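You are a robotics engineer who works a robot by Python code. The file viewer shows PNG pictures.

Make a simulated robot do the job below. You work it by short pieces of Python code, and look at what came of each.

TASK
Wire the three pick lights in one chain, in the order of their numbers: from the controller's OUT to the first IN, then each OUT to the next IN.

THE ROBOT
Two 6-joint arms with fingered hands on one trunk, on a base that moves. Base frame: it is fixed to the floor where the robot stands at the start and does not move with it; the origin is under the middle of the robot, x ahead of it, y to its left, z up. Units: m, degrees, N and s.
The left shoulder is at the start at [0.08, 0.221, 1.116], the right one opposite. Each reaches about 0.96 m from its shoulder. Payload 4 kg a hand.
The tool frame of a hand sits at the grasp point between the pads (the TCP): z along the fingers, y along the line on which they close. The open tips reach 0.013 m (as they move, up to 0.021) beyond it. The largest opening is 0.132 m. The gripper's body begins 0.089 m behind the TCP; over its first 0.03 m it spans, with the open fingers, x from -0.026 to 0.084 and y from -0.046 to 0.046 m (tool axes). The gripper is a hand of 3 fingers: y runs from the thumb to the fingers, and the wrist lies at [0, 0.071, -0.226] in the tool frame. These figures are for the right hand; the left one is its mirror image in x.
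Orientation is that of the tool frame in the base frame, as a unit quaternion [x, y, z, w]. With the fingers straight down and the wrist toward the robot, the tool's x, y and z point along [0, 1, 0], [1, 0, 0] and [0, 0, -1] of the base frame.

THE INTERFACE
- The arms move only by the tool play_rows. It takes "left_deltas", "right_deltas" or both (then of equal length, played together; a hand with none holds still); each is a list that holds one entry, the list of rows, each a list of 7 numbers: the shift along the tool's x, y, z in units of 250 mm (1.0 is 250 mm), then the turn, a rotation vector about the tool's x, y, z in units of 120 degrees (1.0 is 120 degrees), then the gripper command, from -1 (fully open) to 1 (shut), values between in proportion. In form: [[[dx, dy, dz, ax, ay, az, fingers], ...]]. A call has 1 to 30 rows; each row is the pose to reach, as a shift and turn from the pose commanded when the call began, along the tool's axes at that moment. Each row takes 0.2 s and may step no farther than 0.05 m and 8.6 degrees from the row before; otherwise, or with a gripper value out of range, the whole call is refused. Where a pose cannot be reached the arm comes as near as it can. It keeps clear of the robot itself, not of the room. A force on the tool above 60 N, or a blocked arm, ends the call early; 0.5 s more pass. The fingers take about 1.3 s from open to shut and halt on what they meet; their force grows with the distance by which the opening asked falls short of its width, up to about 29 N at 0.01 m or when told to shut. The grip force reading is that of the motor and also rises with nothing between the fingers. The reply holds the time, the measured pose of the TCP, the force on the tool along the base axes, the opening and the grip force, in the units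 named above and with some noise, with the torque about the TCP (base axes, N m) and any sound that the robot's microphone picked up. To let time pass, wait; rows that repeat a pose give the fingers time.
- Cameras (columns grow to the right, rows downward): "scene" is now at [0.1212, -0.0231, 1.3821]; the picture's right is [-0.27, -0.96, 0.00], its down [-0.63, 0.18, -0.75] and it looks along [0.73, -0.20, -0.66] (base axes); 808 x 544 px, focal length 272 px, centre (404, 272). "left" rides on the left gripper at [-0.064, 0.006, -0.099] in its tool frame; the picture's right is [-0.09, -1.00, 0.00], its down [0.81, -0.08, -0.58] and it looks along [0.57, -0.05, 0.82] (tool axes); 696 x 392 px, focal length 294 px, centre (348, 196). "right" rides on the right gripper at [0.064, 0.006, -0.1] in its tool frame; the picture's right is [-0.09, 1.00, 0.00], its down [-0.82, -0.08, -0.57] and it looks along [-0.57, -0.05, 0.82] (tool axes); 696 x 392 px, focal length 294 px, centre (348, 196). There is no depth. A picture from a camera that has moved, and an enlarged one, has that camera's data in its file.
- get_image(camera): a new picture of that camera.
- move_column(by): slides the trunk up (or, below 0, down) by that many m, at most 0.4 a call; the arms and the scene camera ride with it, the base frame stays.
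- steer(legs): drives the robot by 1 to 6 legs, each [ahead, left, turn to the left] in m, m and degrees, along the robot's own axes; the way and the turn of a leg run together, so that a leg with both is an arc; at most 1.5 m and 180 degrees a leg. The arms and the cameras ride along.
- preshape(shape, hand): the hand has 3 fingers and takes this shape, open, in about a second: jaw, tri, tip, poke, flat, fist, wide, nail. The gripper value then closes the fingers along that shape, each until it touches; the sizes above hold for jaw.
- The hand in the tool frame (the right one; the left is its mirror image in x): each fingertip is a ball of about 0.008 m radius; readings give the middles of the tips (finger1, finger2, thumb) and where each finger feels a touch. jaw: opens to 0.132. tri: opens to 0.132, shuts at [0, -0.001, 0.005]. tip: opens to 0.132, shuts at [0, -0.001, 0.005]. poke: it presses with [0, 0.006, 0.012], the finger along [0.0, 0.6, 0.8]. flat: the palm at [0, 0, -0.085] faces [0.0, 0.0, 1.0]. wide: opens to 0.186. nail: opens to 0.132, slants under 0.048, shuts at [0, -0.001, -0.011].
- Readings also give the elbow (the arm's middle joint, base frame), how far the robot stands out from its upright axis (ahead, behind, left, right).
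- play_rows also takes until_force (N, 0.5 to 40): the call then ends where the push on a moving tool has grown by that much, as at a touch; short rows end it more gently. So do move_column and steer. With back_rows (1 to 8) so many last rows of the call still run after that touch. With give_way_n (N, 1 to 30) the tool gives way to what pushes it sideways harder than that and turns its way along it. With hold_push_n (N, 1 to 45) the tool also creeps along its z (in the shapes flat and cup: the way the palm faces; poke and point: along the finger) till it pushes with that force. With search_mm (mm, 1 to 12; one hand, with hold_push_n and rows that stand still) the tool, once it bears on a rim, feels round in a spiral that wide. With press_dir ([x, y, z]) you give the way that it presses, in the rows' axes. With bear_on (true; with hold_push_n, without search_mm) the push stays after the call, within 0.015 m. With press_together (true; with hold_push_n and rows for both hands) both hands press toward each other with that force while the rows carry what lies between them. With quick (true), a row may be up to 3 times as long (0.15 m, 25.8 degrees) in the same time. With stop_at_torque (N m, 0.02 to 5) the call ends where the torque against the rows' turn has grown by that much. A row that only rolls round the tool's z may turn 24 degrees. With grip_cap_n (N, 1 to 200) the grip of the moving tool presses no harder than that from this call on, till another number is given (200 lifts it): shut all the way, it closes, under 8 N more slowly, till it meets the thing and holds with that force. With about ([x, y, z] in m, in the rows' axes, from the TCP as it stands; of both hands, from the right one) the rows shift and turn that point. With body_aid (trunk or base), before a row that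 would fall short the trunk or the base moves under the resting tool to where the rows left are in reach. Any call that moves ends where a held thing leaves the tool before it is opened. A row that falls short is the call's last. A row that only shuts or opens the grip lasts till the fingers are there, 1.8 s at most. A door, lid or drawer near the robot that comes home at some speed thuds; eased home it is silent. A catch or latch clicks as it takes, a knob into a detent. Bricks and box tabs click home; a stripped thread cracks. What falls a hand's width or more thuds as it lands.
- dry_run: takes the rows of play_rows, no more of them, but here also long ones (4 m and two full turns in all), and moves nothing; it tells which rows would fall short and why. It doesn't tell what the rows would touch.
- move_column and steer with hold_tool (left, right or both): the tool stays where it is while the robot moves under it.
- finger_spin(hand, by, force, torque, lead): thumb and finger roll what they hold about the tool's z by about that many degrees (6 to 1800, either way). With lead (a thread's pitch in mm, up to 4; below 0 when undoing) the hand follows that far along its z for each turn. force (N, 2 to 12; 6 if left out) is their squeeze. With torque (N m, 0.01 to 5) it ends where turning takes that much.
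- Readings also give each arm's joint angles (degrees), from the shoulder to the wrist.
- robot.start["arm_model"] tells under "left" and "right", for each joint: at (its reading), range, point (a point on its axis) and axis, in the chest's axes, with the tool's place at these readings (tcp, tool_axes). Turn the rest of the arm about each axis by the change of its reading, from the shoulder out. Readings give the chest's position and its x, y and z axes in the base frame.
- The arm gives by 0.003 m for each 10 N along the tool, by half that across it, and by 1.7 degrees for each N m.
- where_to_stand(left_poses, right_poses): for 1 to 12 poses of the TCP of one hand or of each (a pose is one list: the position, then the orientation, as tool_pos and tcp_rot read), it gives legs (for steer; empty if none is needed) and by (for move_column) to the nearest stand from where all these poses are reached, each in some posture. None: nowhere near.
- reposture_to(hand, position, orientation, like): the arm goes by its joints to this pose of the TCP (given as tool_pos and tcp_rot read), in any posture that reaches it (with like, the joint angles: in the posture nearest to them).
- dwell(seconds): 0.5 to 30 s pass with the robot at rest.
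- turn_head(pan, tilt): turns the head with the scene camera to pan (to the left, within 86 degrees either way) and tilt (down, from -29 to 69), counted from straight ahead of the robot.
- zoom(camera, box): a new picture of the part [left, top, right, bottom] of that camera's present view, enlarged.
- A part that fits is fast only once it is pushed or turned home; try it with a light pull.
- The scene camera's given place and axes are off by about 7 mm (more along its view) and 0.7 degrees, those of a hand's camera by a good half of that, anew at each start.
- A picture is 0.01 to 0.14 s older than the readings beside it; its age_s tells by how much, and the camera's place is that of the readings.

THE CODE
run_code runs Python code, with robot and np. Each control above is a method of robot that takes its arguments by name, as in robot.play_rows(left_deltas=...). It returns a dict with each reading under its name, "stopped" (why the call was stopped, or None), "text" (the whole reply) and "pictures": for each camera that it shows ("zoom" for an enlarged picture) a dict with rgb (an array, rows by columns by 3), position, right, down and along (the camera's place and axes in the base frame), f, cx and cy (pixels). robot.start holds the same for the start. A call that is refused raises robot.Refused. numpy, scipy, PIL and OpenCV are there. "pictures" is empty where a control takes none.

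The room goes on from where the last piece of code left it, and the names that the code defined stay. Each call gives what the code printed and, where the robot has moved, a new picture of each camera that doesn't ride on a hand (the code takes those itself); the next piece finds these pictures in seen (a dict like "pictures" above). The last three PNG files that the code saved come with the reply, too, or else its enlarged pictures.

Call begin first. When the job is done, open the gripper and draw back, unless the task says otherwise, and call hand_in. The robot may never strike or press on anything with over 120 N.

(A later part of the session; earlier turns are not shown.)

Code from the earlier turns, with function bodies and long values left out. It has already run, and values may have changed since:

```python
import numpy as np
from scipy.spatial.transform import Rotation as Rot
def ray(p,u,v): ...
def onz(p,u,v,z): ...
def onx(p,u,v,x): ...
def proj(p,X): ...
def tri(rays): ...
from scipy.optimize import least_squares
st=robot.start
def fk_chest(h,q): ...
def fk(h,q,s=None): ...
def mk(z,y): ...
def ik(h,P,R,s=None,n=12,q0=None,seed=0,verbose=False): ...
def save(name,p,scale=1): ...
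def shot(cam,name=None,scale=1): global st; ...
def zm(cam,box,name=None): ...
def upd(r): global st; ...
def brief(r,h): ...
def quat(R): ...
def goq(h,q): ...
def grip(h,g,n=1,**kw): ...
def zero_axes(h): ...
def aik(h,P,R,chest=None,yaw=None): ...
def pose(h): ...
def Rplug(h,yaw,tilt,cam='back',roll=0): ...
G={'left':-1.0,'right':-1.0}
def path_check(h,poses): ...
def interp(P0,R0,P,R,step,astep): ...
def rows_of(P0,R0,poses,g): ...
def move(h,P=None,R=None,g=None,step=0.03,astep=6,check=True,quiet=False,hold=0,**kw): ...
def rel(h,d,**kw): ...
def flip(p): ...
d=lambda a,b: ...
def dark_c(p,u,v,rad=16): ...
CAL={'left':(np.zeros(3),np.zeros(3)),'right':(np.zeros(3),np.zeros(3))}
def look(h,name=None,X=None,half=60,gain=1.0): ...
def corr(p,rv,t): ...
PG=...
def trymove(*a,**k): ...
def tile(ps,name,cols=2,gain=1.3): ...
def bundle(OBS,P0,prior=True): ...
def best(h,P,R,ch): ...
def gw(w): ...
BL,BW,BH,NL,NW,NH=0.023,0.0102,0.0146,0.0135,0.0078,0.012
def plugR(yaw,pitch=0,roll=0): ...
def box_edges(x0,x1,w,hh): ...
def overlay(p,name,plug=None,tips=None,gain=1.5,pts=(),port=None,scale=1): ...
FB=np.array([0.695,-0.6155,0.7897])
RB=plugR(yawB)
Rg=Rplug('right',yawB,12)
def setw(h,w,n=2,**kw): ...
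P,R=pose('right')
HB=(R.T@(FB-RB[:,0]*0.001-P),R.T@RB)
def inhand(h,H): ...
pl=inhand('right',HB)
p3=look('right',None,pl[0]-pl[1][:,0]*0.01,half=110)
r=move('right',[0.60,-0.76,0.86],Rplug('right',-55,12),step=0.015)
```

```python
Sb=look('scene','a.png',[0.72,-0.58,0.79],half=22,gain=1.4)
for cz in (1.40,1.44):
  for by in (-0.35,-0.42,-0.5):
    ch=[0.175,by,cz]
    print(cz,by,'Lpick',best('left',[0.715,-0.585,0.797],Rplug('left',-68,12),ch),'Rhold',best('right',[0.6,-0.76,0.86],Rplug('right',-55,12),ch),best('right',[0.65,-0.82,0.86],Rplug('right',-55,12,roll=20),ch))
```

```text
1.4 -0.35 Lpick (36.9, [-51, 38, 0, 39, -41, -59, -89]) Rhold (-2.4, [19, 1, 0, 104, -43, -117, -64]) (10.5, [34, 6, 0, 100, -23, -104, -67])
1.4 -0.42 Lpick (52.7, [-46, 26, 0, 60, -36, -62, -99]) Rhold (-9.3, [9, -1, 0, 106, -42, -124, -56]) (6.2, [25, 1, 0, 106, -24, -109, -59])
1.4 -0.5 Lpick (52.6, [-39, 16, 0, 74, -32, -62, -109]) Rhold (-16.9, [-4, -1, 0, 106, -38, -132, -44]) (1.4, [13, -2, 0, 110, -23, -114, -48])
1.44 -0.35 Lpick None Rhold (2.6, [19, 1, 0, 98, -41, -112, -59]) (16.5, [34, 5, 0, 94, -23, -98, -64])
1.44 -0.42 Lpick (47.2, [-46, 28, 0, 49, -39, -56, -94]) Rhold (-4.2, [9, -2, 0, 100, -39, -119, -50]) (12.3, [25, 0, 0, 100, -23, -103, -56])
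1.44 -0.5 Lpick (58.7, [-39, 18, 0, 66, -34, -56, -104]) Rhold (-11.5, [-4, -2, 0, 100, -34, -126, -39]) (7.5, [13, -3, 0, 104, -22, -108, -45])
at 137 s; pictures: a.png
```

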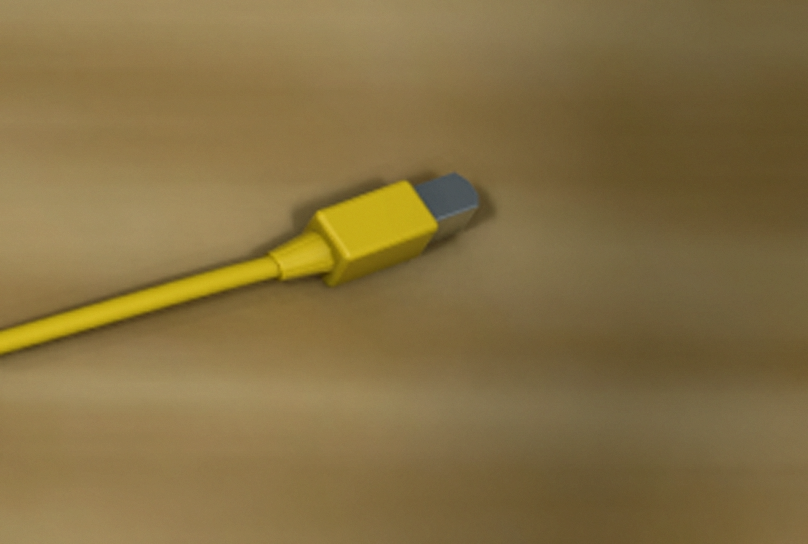

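```python
r=upd(robot.steer(legs=[[0.0,-0.12,0]],hold_tool='right')); print(r['stopped'],r['robot x, y, heading'])
move('right',[0.65,-0.82,0.86],Rplug('right',-55,12,roll=20),step=0.015)
r=upd(robot.steer(legs=[[0.0,-0.16,0]],hold_tool='right')); print(r['stopped'],r['robot x, y, heading']); brief(r,'right'); print(r.get('right_touch'))
Sb=look('scene','a.png',[0.72,-0.58,0.79],half=30,gain=1.4)
```

```text
None [0.1705, -0.2837, 2.2]
right t 142.1 stop None pos [0.65, -0.8204, 0.8583] F [-0.3, 0.5, -0.9] w 0.0085 gf 12.3 q [41.0, 11.8, 0.0, 86.6, -22.5, -94.6, -70.2]
None [0.1776, -0.4395, 1.9]
right t 146.1 stop None pos [0.65, -0.8187, 0.8602] F [-0.4, 0.5, -0.1] w 0.0077 gf 12.0 q [22.0, -1.2, 0.0, 102.3, -23.1, -104.4, -53.8]
[[0.0107, 0.0045, 0.0053], [-0.0103, 0.0048, 0.0047], [0.0, -0.0068, 0.0042]]
at 146 s; pictures: scene, a.png
```

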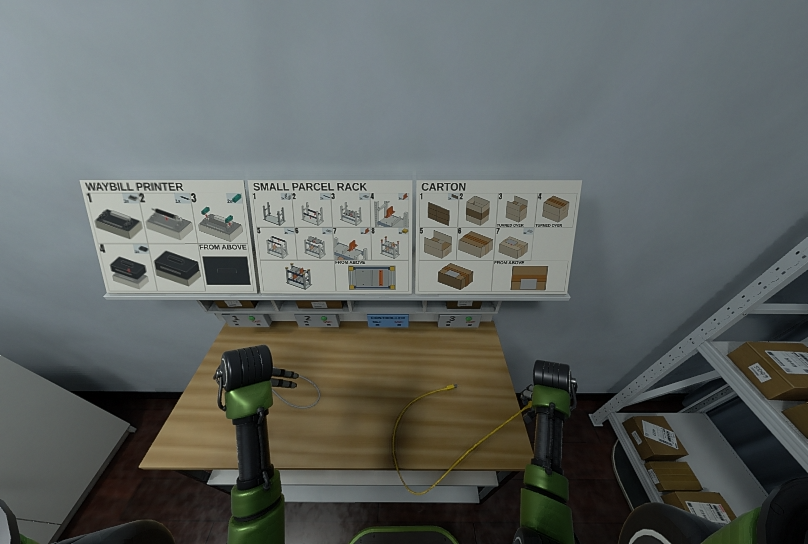

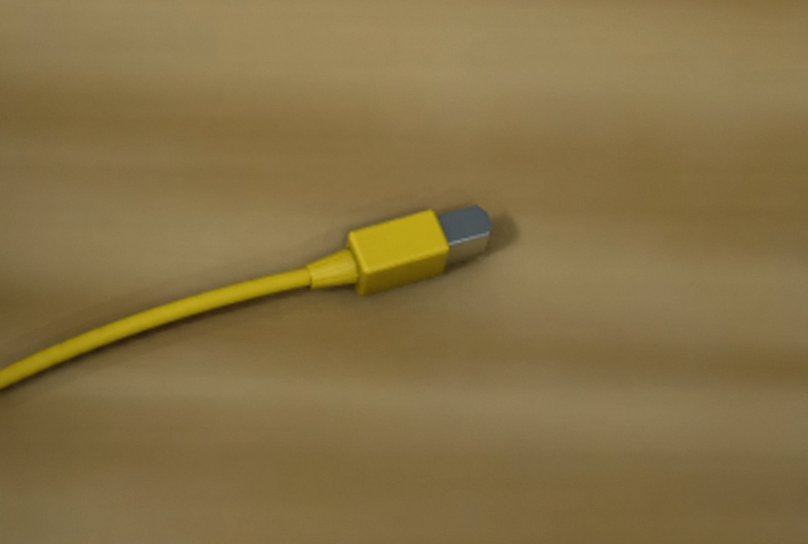

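```python
ZT=0.782
a=onz(Sb,439,229,ZT+BH); b=onz(Sb,357,252,ZT+BH); print(a,b,np.degrees(np.arctan2(*(a-b)[[1,0]])))
yawA=np.degrees(np.arctan2(*(a-b)[[1,0]])); FA=a-[0,0,BH/2]; RA=plugR(yawA)
pl=inhand('right',HB)
p3=look('right',None,pl[0]-pl[1][:,0]*0.01,half=110); overlay(p3,'b.png',pl,None,scale=1.5)
move('left',[0.66,-0.35,0.92],Rplug('left',-40,15),g=gw(0.03))
move('left',FA-RA[:,0]*0.015+[0,0,0.045],Rplug('left',yawA,12))
p1=look('left',None,FA-RA[:,0]*0.01,half=150); overlay(p1,'a.png',(FA,RA),st['left_fingertips'],scale=1.5)
```

```text
[ 0.729  -0.5896  0.7966] [ 0.7223 -0.5684  0.7966] -72.42172666516507
left t 148.9 stop None pos [0.6603, -0.3501, 0.9197] F [0.1, 0.5, -0.8] w 0.0303 gf 0.1 q [-27.2, -2.9, 0.0, 111.9, -35.0, -84.5, -103.7]
left t 151.2 stop None pos [0.7231, -0.5765, 0.834] F [0.0, 0.2, 0.4] w 0.0306 gf 0.1 q [-42.6, 21.7, 0.0, 66.5, -32.3, -59.8, -108.3]
at 151 s; pictures: scene, b.png, a.png
```

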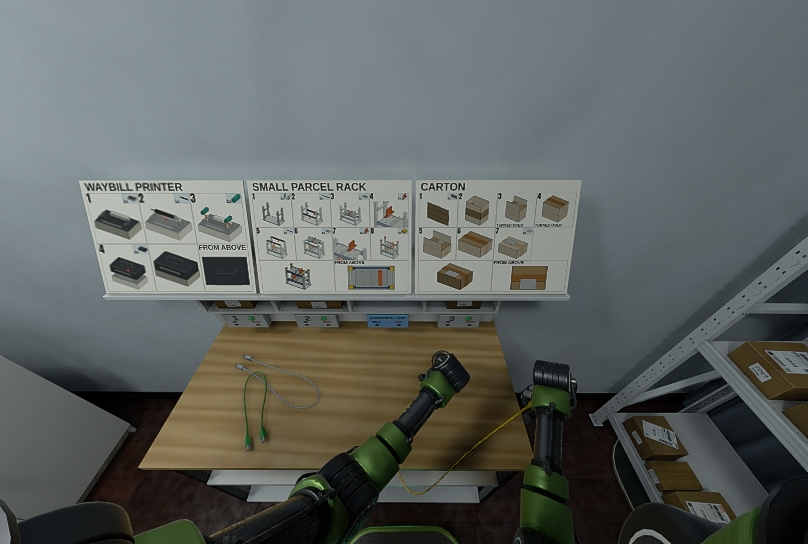

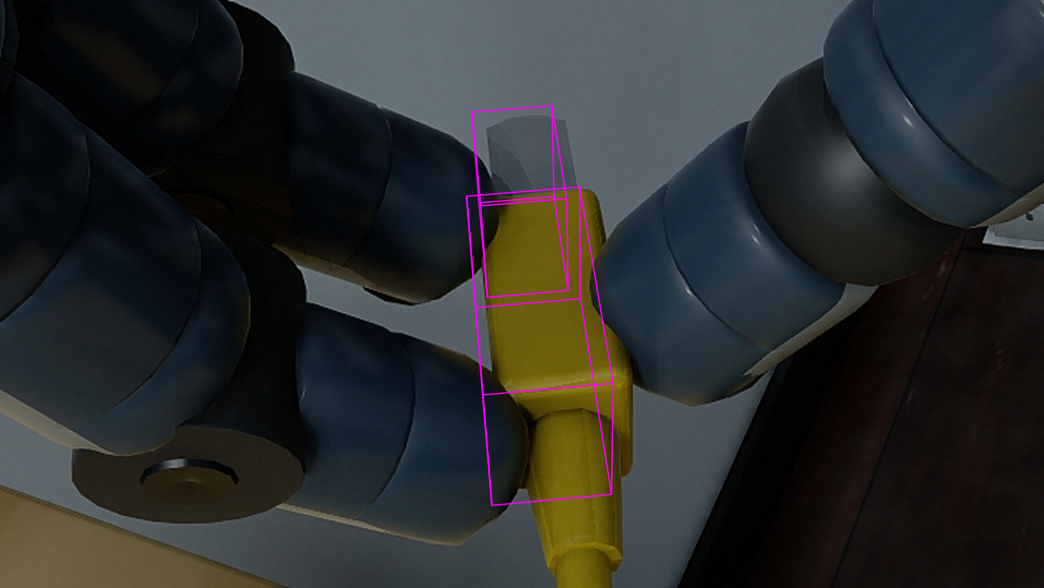

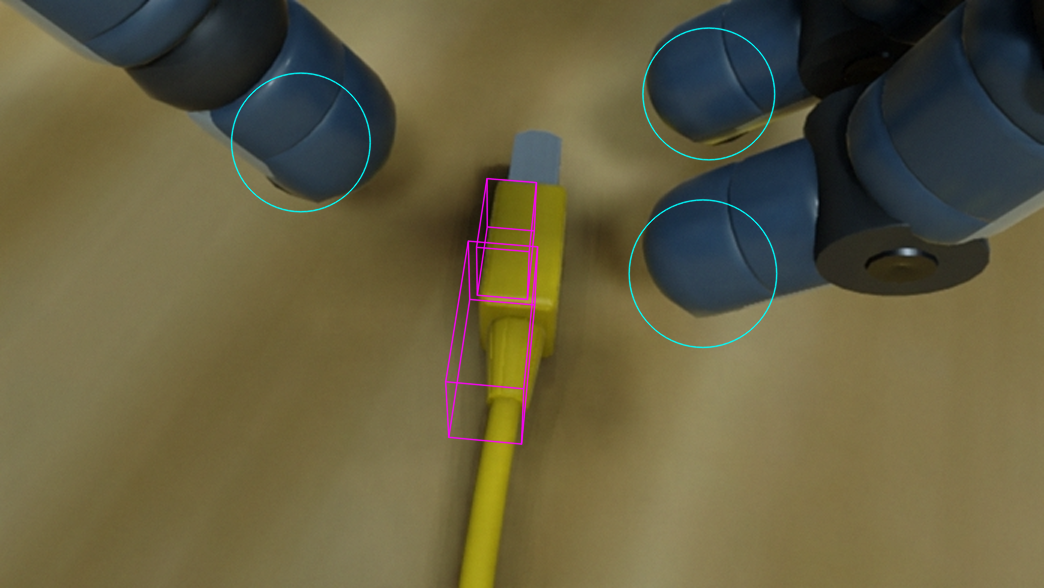

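```python
def standing(p,FL,FR,RL,RR,sc=1.5):
    c=[onz(p,u/sc,v/sc,ZT+BH) for u,v in (FL,FR,RL,RR)]
    f=(c[0]+c[1])/2; b=(c[2]+c[3])/2; yaw=np.degrees(np.arctan2(f[1]-b[1],f[0]-b[0])); R=plugR(yaw)
    F=(f+b)/2+R[:,0]*BL/2-[0,0,BH/2]
    print('len',np.linalg.norm(f-b),'w',np.linalg.norm(c[0]-c[1]),np.linalg.norm(c[2]-c[3]),'yaw',yaw,'F',F)
    return F,R,yaw
FA,RA,yawA=standing(p1,(497,182),(566,186),(480,304),(556,309))
def descend(h,F,yaw,tilt=12,back=0.0157,w=0.022,roll=0):
    R=plugR(yaw); Rg=Rplug(h,yaw,tilt,roll=roll); setw(h,w)
    Pg=F-R[:,0]*back; Pg[2]=ZT+0.030
    move(h,Pg,Rg,step=0.01,quiet=True)
    r=move(h,Pg-[0,0,0.020],Rg,step=0.002,until_force=2.0); print(r.get(h+'_touch'))
    return r
descend('left',FA,yawA)
p2=look('left',None,FA-RA[:,0]*0.01,half=110); overlay(p2,'a.png',(FA,RA),st['left_fingertips'],scale=1.5)
```

```text
len 0.022527420352654474 w 0.010711244360811566 0.010566243082252852 yaw -72.46139432536383 F [ 0.7297 -0.6022  0.7893]
left t 156.0 stop stopped in row 11 (left hand): the force on the tool changed by as much as was asked; the commanded pose now lies on the row's line, as far along as the tool got pos [0.7264, -0.5879, 0.7962] F [-0.1, -0.8, 0.7] w 0.0217 gf 0.0 q [-43.3, 25.3, 0.0, 54.7, -35.5, -53.4, -102.2]
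[[-0.0161, 0.0182, 0.0142], None, None]
at 156 s; pictures: scene, a.png
```

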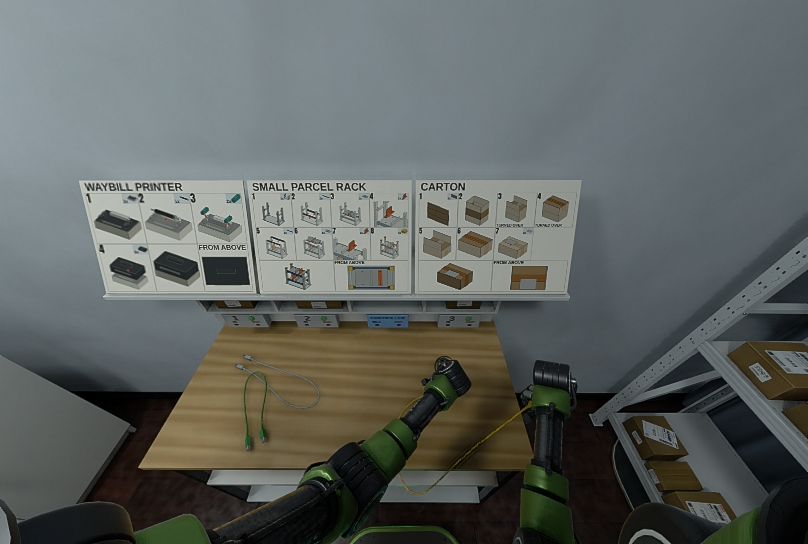

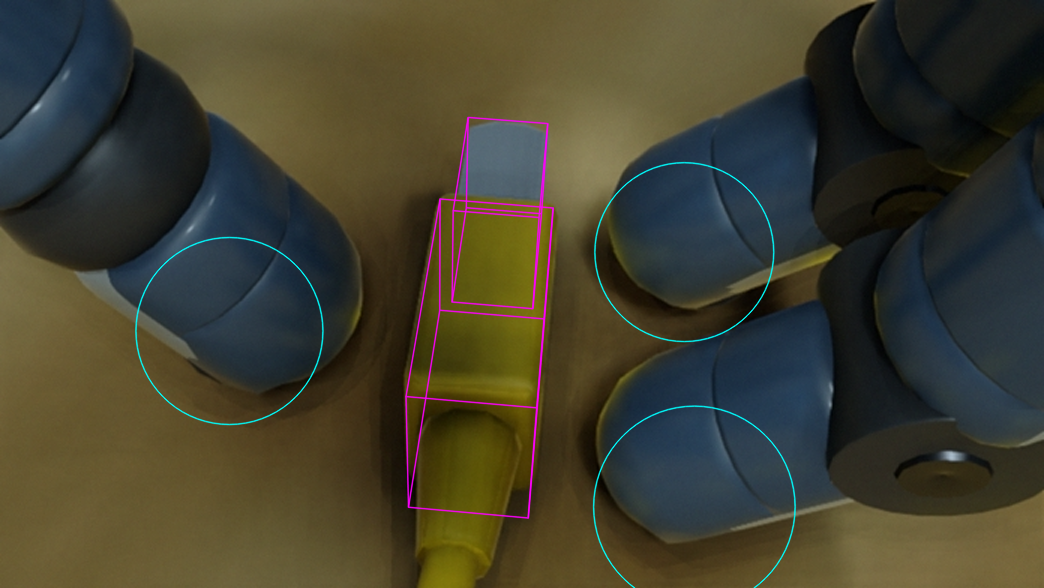

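```python
def close_lift(h,F,Rp,cap=12,lift=0.04):
    G[h]=1.0; r=grip(h,1.0,3,grip_cap_n=cap); brief(r,h); print(r[h+'_fingertips'],r.get(h+'_touch'))
    P,R=pose(h); H=(R.T@(F-P),R.T@Rp)
    r=move(h,P+[0,0,lift],R,step=0.008); print(r.get(h+'_touch'))
    return H
def show_hold(h,H,name):
    pl=inhand(h,H); p=look(h,None,pl[0]-pl[1][:,0]*0.008,half=110); overlay(p,name,pl,None,scale=1.5); return p
HA=close_lift('left',FA+RA[:,0]*0.001,RA)
show_hold('left',HA,'a.png');
```

```text
left t 158.2 stop None pos [0.7263, -0.5861, 0.7984] F [0.3, 0.1, -0.6] w 0.009 gf 12.4 q [-43.2, 25.1, 0.0, 55.0, -35.4, -53.5, -102.3]
[[-0.0123, 0.0125, 0.0049], [0.0122, 0.0124, 0.0054], [0.0004, -0.0111, 0.0025]] [[-0.0104, 0.0078, 0.0051], [0.0105, 0.006, 0.005], [-0.0006, -0.0048, 0.0043]]
left t 159.7 stop None pos [0.7253, -0.5872, 0.8377] F [1.1, 0.4, -0.3] w 0.0089 gf 11.7 q [-43.3, 23.3, 0.0, 64.7, -32.6, -60.0, -107.4]
[[-0.0107, 0.0072, 0.0051], [0.0109, 0.0057, 0.0048], [-0.0004, -0.0039, 0.0037]]
at 160 s; pictures: scene, a.png
```

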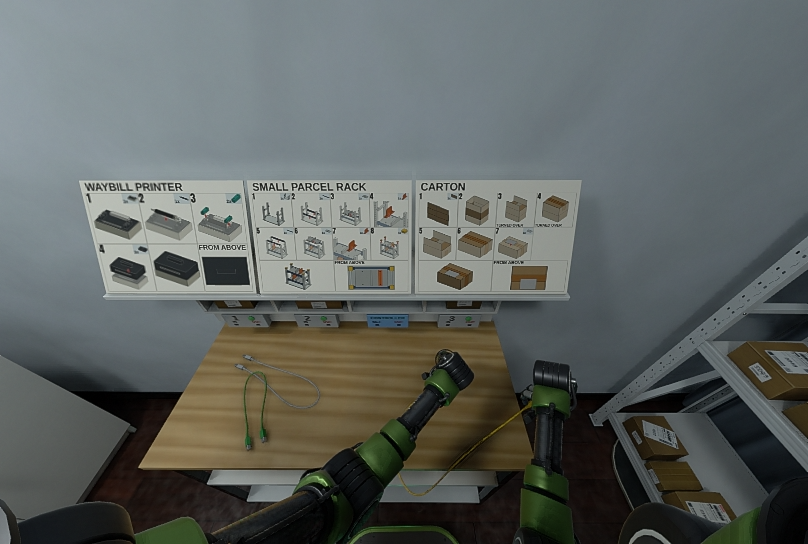

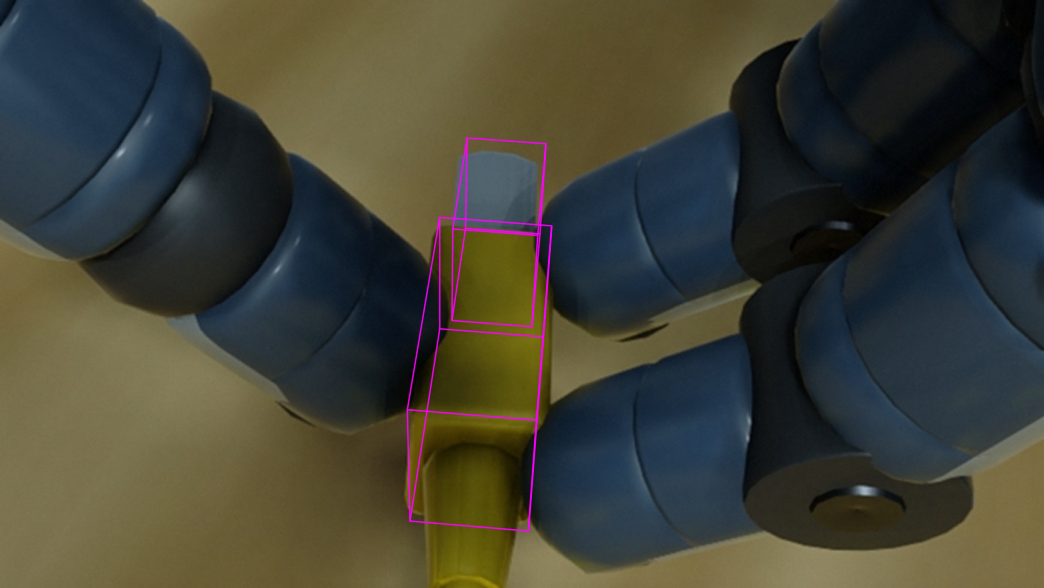

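```python
move('left',[0.74,-0.30,0.95],Rplug('left',-20,14),step=0.02,astep=5)
move('right',[0.72,-0.62,0.95],Rplug('right',-15,14,roll=35),step=0.02,astep=5)
move('left',[0.74,-0.12,0.97],Rplug('left',0,14,roll=-45),step=0.02,astep=5)
print(st.get('left_touch'),st.get('right_touch'))
```

```text
left t 163.4 stop None pos [0.7406, -0.3, 0.9493] F [0.5, -0.5, 0.3] w 0.0094 gf 11.7 q [-19.3, 10.3, 0.0, 101.8, -39.1, -94.4, -97.5]
right t 166.5 stop None pos [0.7183, -0.6186, 0.9479] F [0.1, 0.7, 0.2] w 0.0077 gf 12.4 q [3.7, 2.4, 0.0, 111.5, -8.5, -104.6, -70.7]
left t 169.8 stop None pos [0.7414, -0.1189, 0.97] F [-0.6, -0.6, -0.5] w 0.0095 gf 11.9 q [22.7, 17.1, 0.0, 93.6, 8.4, -102.3, -102.7]
[[-0.0097, 0.0055, 0.005], [0.011, 0.0044, 0.0041], [0.0005, -0.0061, 0.0041]] [[0.0102, 0.0048, 0.005], [-0.0111, 0.0056, 0.0057], [-0.0006, -0.0067, 0.0049]]
at 170 s; pictures: scene
```

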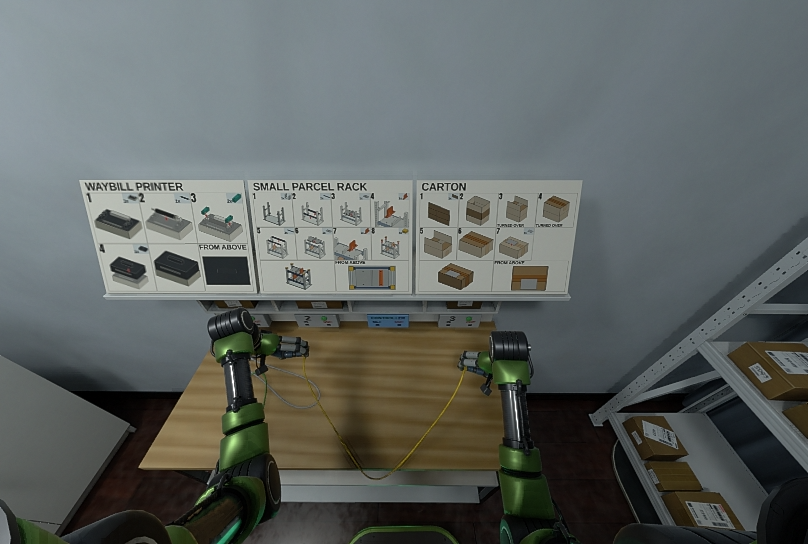

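```python
WY=1.45   # yaw of the module faces' inward normal
NRM=np.array([np.cos(np.radians(WY)),np.sin(np.radians(WY)),0]); LAT=np.array([-NRM[1],NRM[0],0]); UP=np.array([0,0,1.])
def clear(h,q=None):
    q=st[h+'_joint angles'] if q is None else q
    p,R,pt=fk(h,q); W=pt[5]; f=W-pt[4]; f/=np.linalg.norm(f); a=R@np.array([0,-0.643,0.766]); ax=np.cross(f,a); ax/=np.linalg.norm(ax)
    c=abs(ax@NRM); ext=0.052*c+0.038*np.sqrt(1-c*c); dx=(W-PG['COUT'])@NRM
    led=np.hypot(max(0,-0.112-dx),max(0,1.14-W[2]))
    return dict(wrist=W.round(3).tolist(),dx=round(dx,3),gap=round(-dx-ext,3),ledge=round(led-0.062,3),elbow=pt[3].round(3).tolist())
move('right',[0.76,-0.48,0.91],Rplug('right',WY,12,roll=80),step=0.02,astep=5)
move('left',[0.72,-0.14,0.93],Rplug('left',WY,14,roll=-70),step=0.02,astep=5)
r=upd(robot.move_column(by=-0.17,hold_tool='both')); print(r['stopped'],r['chest position']); brief(r,'right'); brief(r,'left')
def tool_for(F,Rp,H):
    R=Rp@H[1].T; return F-R@H[0],R
RPR=plugR(WY,0,90); RPL=plugR(WY,0,-90)
P,R=tool_for(PG['COUT']-NRM*(NL+0.05),RPR,HB)
move('right',P,R,step=0.015,astep=4); print(clear('right'),clear('left'))
pl=inhand('right',HB); p=look('right'); overlay(p,'a.png',pl,None,pts=[PG['COUT']],scale=2,gain=1.2)
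show_hold('right',HB,'b.png');
```

```text
right t 172.4 stop None pos [0.7624, -0.4811, 0.9114] F [0.1, -0.4, -0.2] w 0.0077 gf 12.0 q [5.7, 12.0, 0.0, 74.7, 40.2, -81.3, -88.3]
left t 174.1 stop None pos [0.7202, -0.1397, 0.9292] F [-0.2, 0.3, 1.1] w 0.0095 gf 12.2 q [29.8, 16.4, 0.0, 77.0, 30.9, -97.7, -105.9]
None [0.179, -0.4401, 1.3264]
right t 176.4 stop None pos [0.7619, -0.4808, 0.9117] F [-1.0, 0.0, -0.4] w 0.0077 gf 11.9 q [5.6, 11.8, 0.0, 93.8, 39.7, -95.8, -76.0]
left t 176.4 stop None pos [0.7202, -0.1391, 0.9316] F [0.4, -0.1, -0.7] w 0.0095 gf 11.7 q [29.8, 18.3, 0.0, 93.3, 33.5, -113.1, -95.9]
right t 179.0 stop None pos [0.8322, -0.4162, 0.8951] F [0.0, -0.4, -0.2] w 0.0077 gf 11.9 q [0.0, 23.1, 0.0, 68.2, 49.4, -81.3, -80.5]
{'wrist': [0.789, -0.638, 0.966], 'dx': np.float64(-0.126), 'gap': np.float64(0.087), 'ledge': np.float64(0.112), 'elbow': [0.447, -0.651, 0.996]} {'wrist': [0.659, 0.041, 1.073], 'dx': np.float64(-0.239), 'gap': np.float64(0.189), 'ledge': np.float64(0.082), 'elbow': [0.378, -0.136, 0.982]}
at 179 s; pictures: scene, a.png, b.png
```

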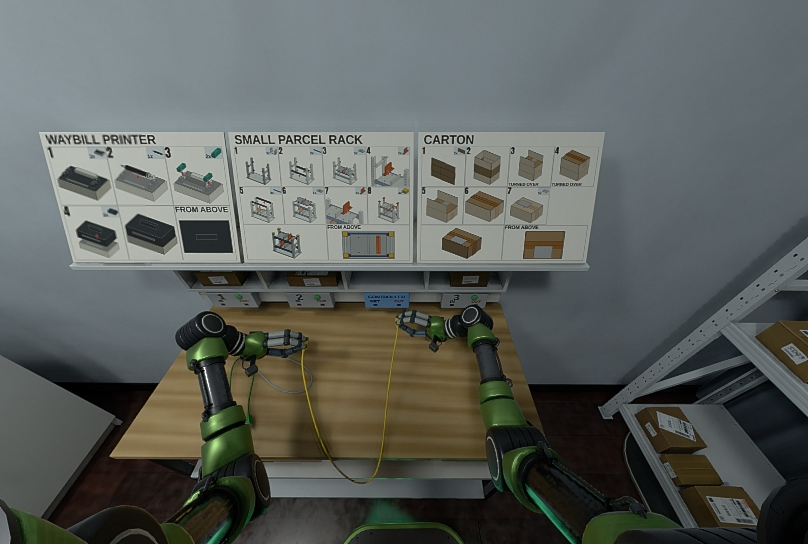

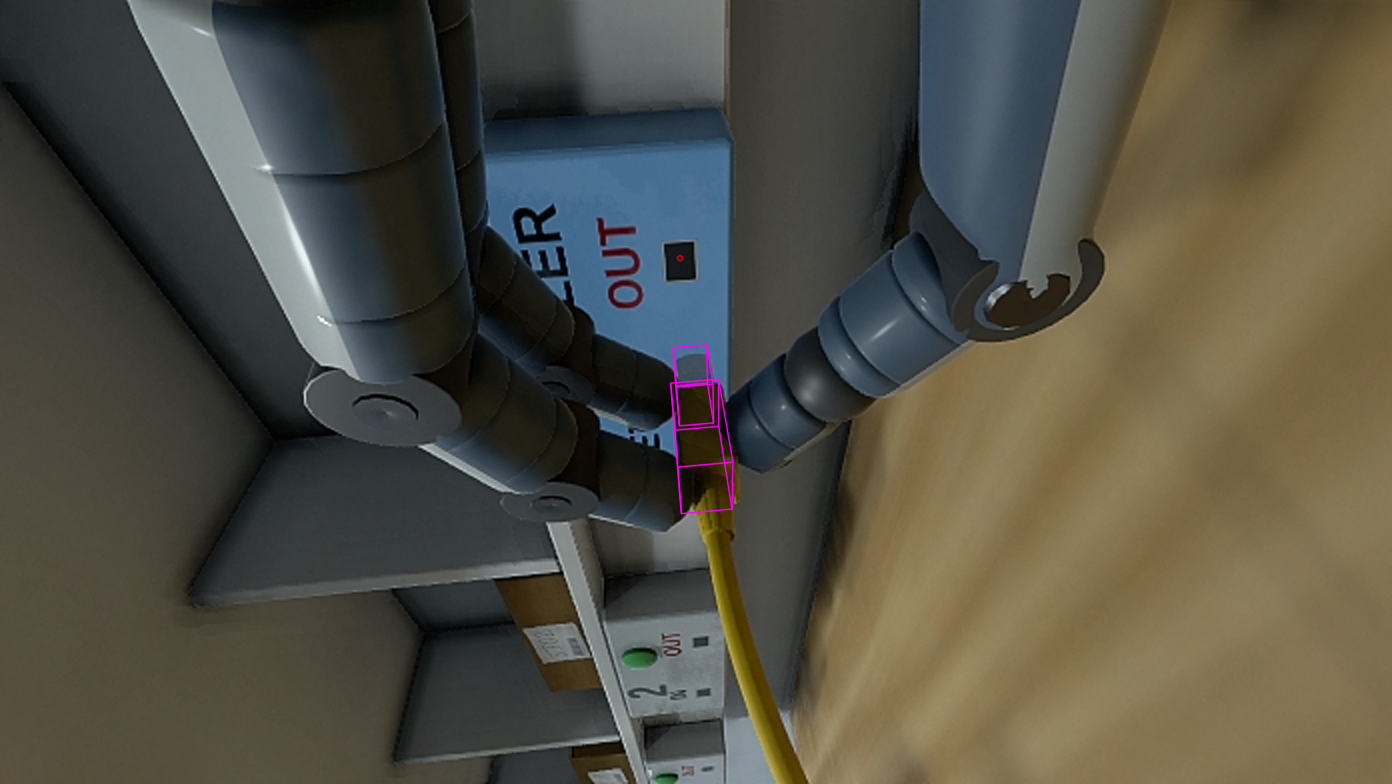

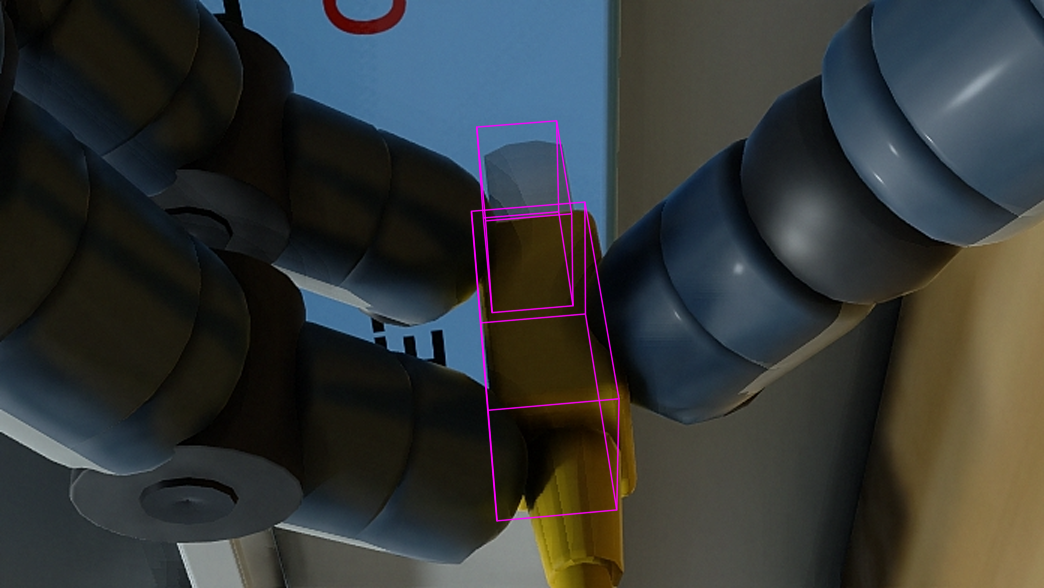

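```python
def tool_cam(p,h):
    """the same picture with its camera given in the tool frame (free of reading noise)"""
    q=dict(p); M,t=MOUNT[h]; Mc=M@Rot.from_rotvec(CAL[h][0]).as_matrix()
    q['position']=t+M@CAL[h][1]; q['right'],q['down'],q['along']=Mc.T; return q
MOUNT={}
for h in ('left','right'):
    Ms=[];ts=[]
    for i in range(8):
        r=upd(robot.dwell(seconds=0.5)); p=flip(robot.get_image(camera=h)['pictures'][h]); P,R=pose(h)
        Ms.append(R.T@np.c_[p['right'],p['down'],p['along']]); ts.append(R.T@(np.array(p['position'])-P))
    MOUNT[h]=(Rot.from_matrix(Ms).mean().as_matrix(),np.mean(ts,0)); print(h,MOUNT[h],np.std(ts,0),P)
move('left',[0.78,-0.27,0.92],Rplug('left',WY,14,roll=-75),step=0.02,astep=5)
pl=inhand('right',HB)
ps=look('scene',None,pl[0]+NRM*0.02,half=30); overlay(ps,'a.png',pl,None,pts=[PG['COUT']],scale=1.5)
pL=look('left',None,pl[0],half=58); overlay(pL,'b.png',pl,None,pts=[PG['COUT']],scale=1.5)
```

```text
left (array([[ 0.0935, -0.8136,  0.5738],
       [ 0.9956,  0.077 , -0.0531],
       [-0.001 ,  0.5763,  0.8173]]), array([-0.0621,  0.0036, -0.0987])) [0. 0. 0.] [ 0.7193 -0.1406  0.9303]
right (array([[ 0.0925,  0.8154, -0.5715],
       [-0.9957,  0.0753, -0.0537],
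       [-0.0008,  0.574 ,  0.8189]]), array([ 0.0639,  0.0062, -0.0982])) [0.0002 0.0001 0.0001] [ 0.8322 -0.4162  0.8951]
left t 189.2 stop None pos [0.7825, -0.2696, 0.9201] F [-0.2, -0.5, -0.5] w 0.0095 gf 12.0 q [14.3, 18.4, 0.0, 88.5, 36.6, -101.8, -83.2]
at 189 s; pictures: scene, a.png, b.png
```

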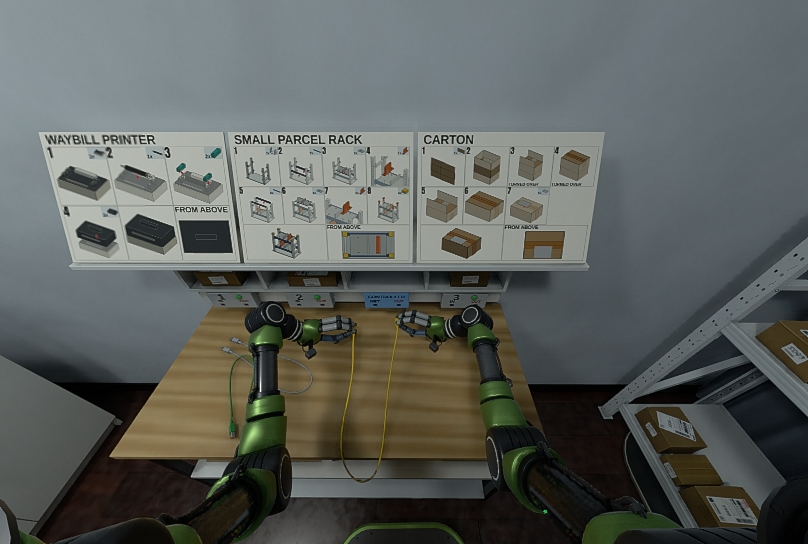

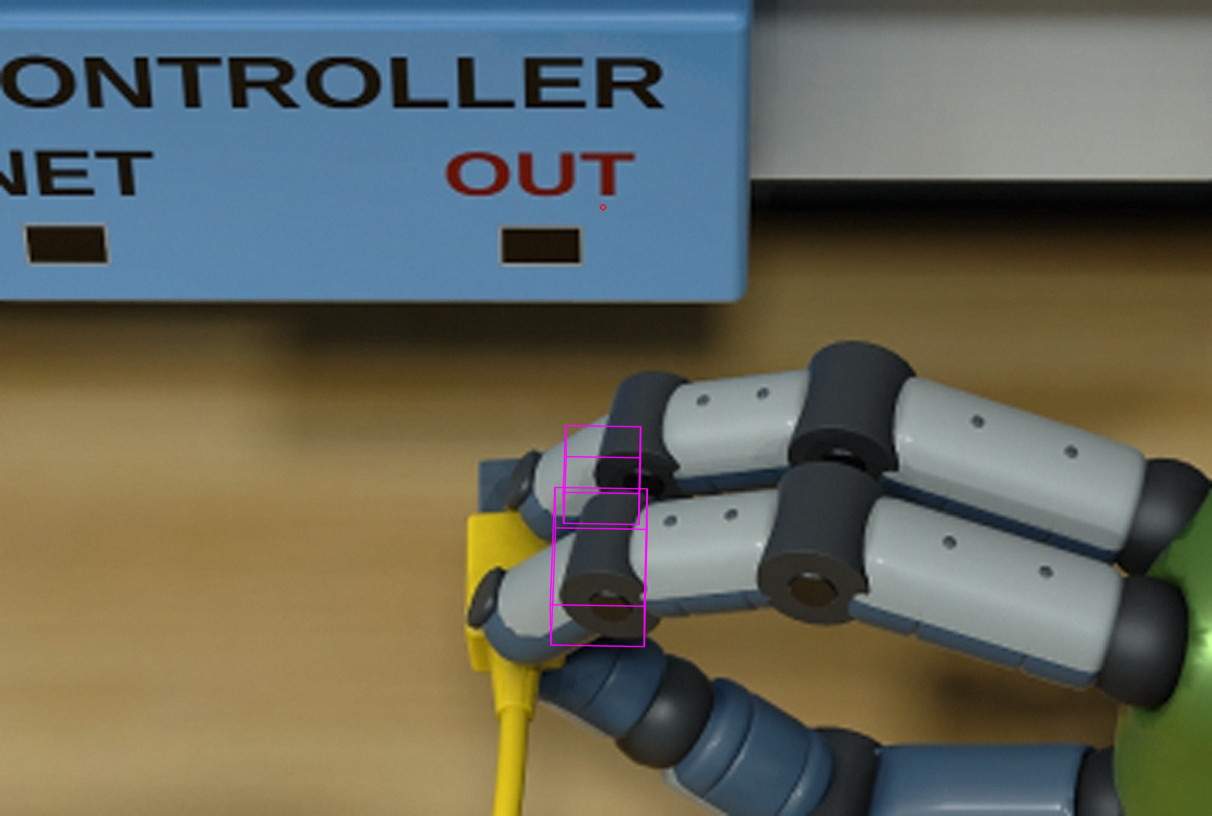

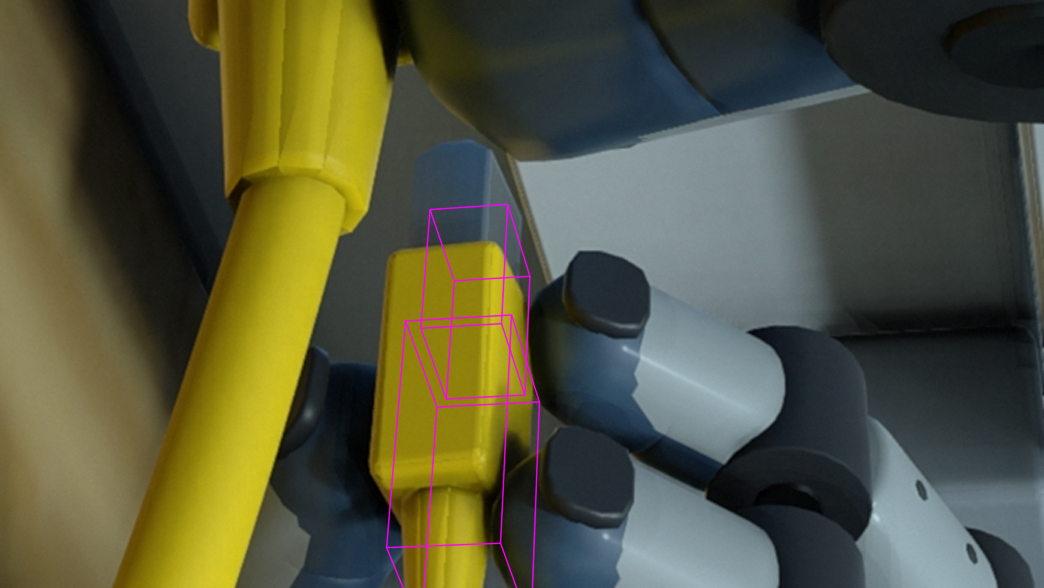

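```python
move('left',[0.77,-0.22,0.93],Rplug('left',WY,14,roll=-70),step=0.02,astep=5)
def gam(p,g=0.55):
    q=dict(p); q['rgb']=(255*(p['rgb']/255.)**g).astype(np.uint8); return q
def hold_pic(h,H,name,half=72,ov=False):
    pl=inhand(h,H); p=look(h,None,pl[0]-pl[1][:,0]*0.007,half=half); q=tool_cam(p,h)
    overlay(gam(q),name,H if ov else None,None,scale=2,gain=1.2); return q
qB=hold_pic('right',HB,'a.png')
```

```text
left t 190.3 stop None pos [0.7688, -0.22, 0.9298] F [-0.6, -0.4, 0.0] w 0.0095 gf 12.6 q [19.0, 19.3, 0.0, 91.8, 32.4, -107.0, -87.0]
at 190 s; pictures: scene, a.png
```

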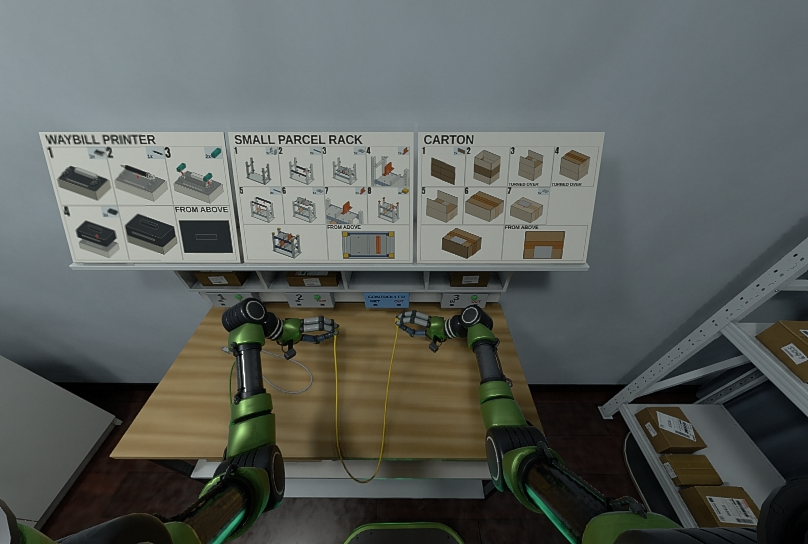

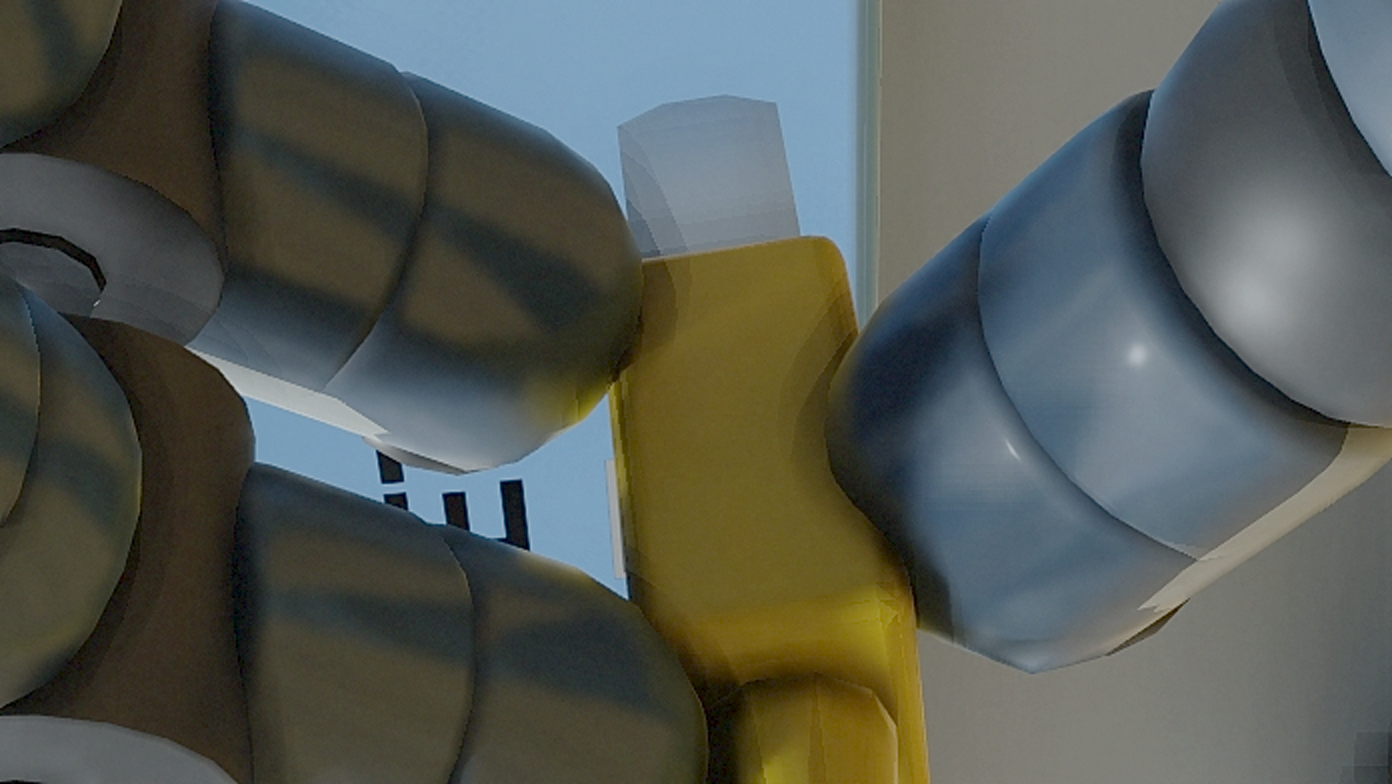

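```python
BL,BW,BH,NL,NW,NH=0.023,0.0106,0.0146,0.0135,0.008,0.0118
CH=0.0023
MP={'CL':(NL-CH,NW/2,NH/2),'CR':(NL-CH,-NW/2,NH/2),'TL':(NL,0.0016,NH/2),'TR':(NL,-0.0016,NH/2)}
ML={'front':((-0.0003,1,BH/2-.0003),(-0.0003,-1,BH/2-.0003)),'rear':((-BL+.0005,1,BH/2-.0005),(-BL+.0005,-1,BH/2-.0005)),
    'topL':((0,BW/2-.0001,BH/2-.001),(-BL,BW/2-.0001,BH/2-.001)),'topR':((0,-BW/2+.0001,BH/2-.001),(-BL,-BW/2+.0001,BH/2-.001)),
    'botL':((0,BW/2,-BH/2+.001),(-BL,BW/2,-BH/2+.001)),'botR':((0,-BW/2,-BH/2+.001),(-BL,-BW/2,-BH/2+.001)),
    'noseL':((0,NW/2,NH/2),(NL,NW/2,NH/2)),'noseR':((0,-NW/2,NH/2),(NL,-NW/2,NH/2)),'axis':((0,0,0),(-0.035,0,0))}
for k in ('front','rear'): a,b=ML[k]; ML[k]=((a[0],0.005,a[2]),(b[0],-0.005,b[2]))
def fit_plug(obs,H0,st_=0.0015,sr=(8,3,3),sig=3.0):
    """obs: list of (picture, scale, [(name,u,v)...])"""
    def mkH(x): return H0[0]+H0[1]@x[:3],H0[1]@Rot.from_rotvec(x[3:]).as_matrix()
    def f(x):
        F,R=mkH(x); res=[]
        for q,sc,lst in obs:
            pr=lambda m:proj(q,F+R@np.array(m))*sc
            for k,u,v in lst:
                if not isinstance(k,str): res+=list(pr(k)-(u,v))
                elif k in MP: res+=list(pr(MP[k])-(u,v))
                else:
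                    a,b=map(pr,ML[k]); t=(b-a)/np.linalg.norm(b-a); w=np.array([u,v])-a; res.append(t[0]*w[1]-t[1]*w[0])
        return np.r_[np.array(res)/sig,x[:3]/st_,x[3:]/np.radians(sr)]
    r=least_squares(f,np.zeros(6),x_scale=[1e-3]*3+[.03]*3)
    print('shift mm',(r.x[:3]*1000).round(1),'rot',np.degrees(r.x[3:]).round(1),'res px',(r.fun[:-6]*sig).round(1))
    return mkH(r.x)
HB2=fit_plug([(qB,2,[('CL',618,127),('CR',776,102),('TL',663,104),('TR',724,95),('front',645,261),('front',810,237),('topL',611,390),('topL',629,595),('noseR',800,236),('noseL',627,215),('topR',846,270),('botR',928,780),('rear',800,598)])],HB)
overlay(gam(qB),'a.png',HB2,None,scale=2,gain=1.2)
print(HB2)
```

```text
shift mm [-0.2 -0.9 -1. ] rot [-5.4  5.1  0.3] res px [-2.7  7.3  4.9  6.  -1.5 -4.7  2.9 -6.1  1.   3.1  1.5  1.9 -4.5  3.4
 -6.9 -0.9 -0.8]
(array([-0.0111, -0.0003,  0.0108]), array([[-0.9571,  0.0304, -0.2881],
       [ 0.0026,  0.9953,  0.0964],
       [ 0.2897,  0.0915, -0.9527]]))
at 190 s; pictures: a.png
```

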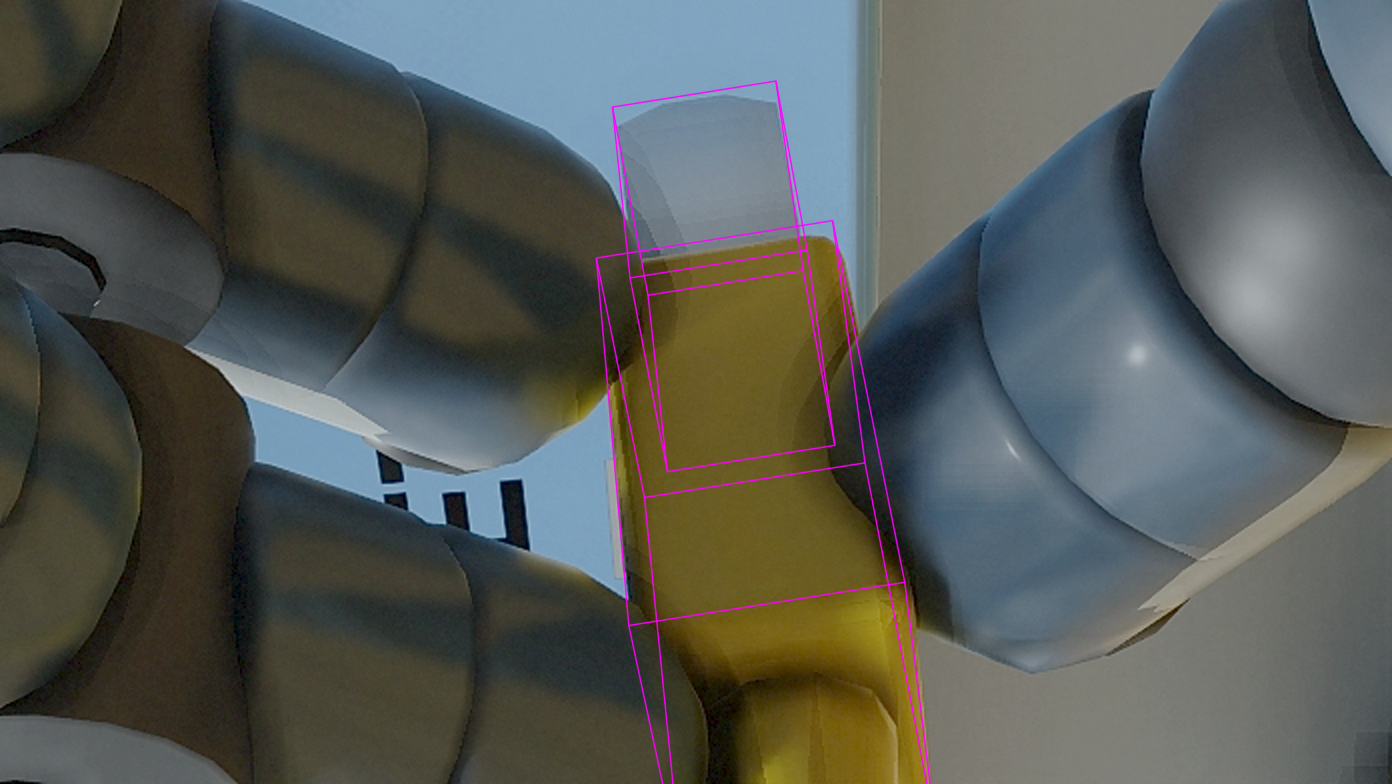

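```python
NL=0.0128; CH=0.002
MP={'CL':(NL-CH,NW/2,NH/2),'CR':(NL-CH,-NW/2,NH/2),'TL':(NL,0.0016,NH/2-.0005),'TR':(NL,-0.0016,NH/2-.0005)}
HB2=fit_plug([(qB,2,[('CL',618,127),('CR',776,102),('TL',663,104),('TR',724,95),('front',645,261),('front',810,237),('topL',611,390),('topL',629,595),('noseR',800,236),('noseL',627,215),('topR',846,270),('botR',928,780),('rear',800,598)])],HB,sr=(8,1.5,3))
PW,PH=0.0128,0.0094
def port_pts(C): return [C+LAT*a*PW/2+UP*b*PH/2 for a in (-1,1) for b in (-1,1)]
def near(h,H,C,gap,off=(0,0),yaw=0,**kw):
    Rp=plugR(WY+yaw,0,90 if h=='right' else -90)
    P,R=tool_for(C-NRM*gap-Rp[:,0]*NL+LAT*off[0]+UP*off[1],Rp,H)
    r=move(h,P,R,**{'step':0.008,'astep':3,**kw}); return r
def views2(h,H,C,ov=True):
    pl=inhand(h,H); p=look(h,None,C-NRM*0.008,half=72); overlay(gam(p,0.7),'a.png',pl if ov else None,None,pts=port_pts(C) if ov else (),scale=1.5,gain=1.1)
    ps=look('scene',None,C-NRM*0.02+LAT*0.008,half=30); overlay(ps,'b.png',None,None,scale=1.5)
    return p,ps
near('right',HB2,PG['COUT'],0.006); print(clear('right'))
pa,pb=views2('right',HB2,PG['COUT'])
```

```text
shift mm [ 0.8 -1.  -1.6] rot [-5.8  3.3  0.3] res px [-2.9  3.2  4.   1.2 -0.   1.7  4.   0.1  4.9  7.8  2.   2.7 -3.8  3.2
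 -8.1 -1.3 -5. ]
right t 192.0 stop None pos [0.8751, -0.4154, 0.8935] F [0.8, -0.5, 0.0] w 0.0076 gf 12.0 q [0.3, 30.0, 0.0, 53.5, 56.4, -74.4, -85.5]
{'wrist': [0.821, -0.641, 0.943], 'dx': np.float64(-0.095), 'gap': np.float64(0.052), 'ledge': np.float64(0.135), 'elbow': [0.486, -0.653, 1.02]}
at 192 s; pictures: scene, a.png, b.png
```

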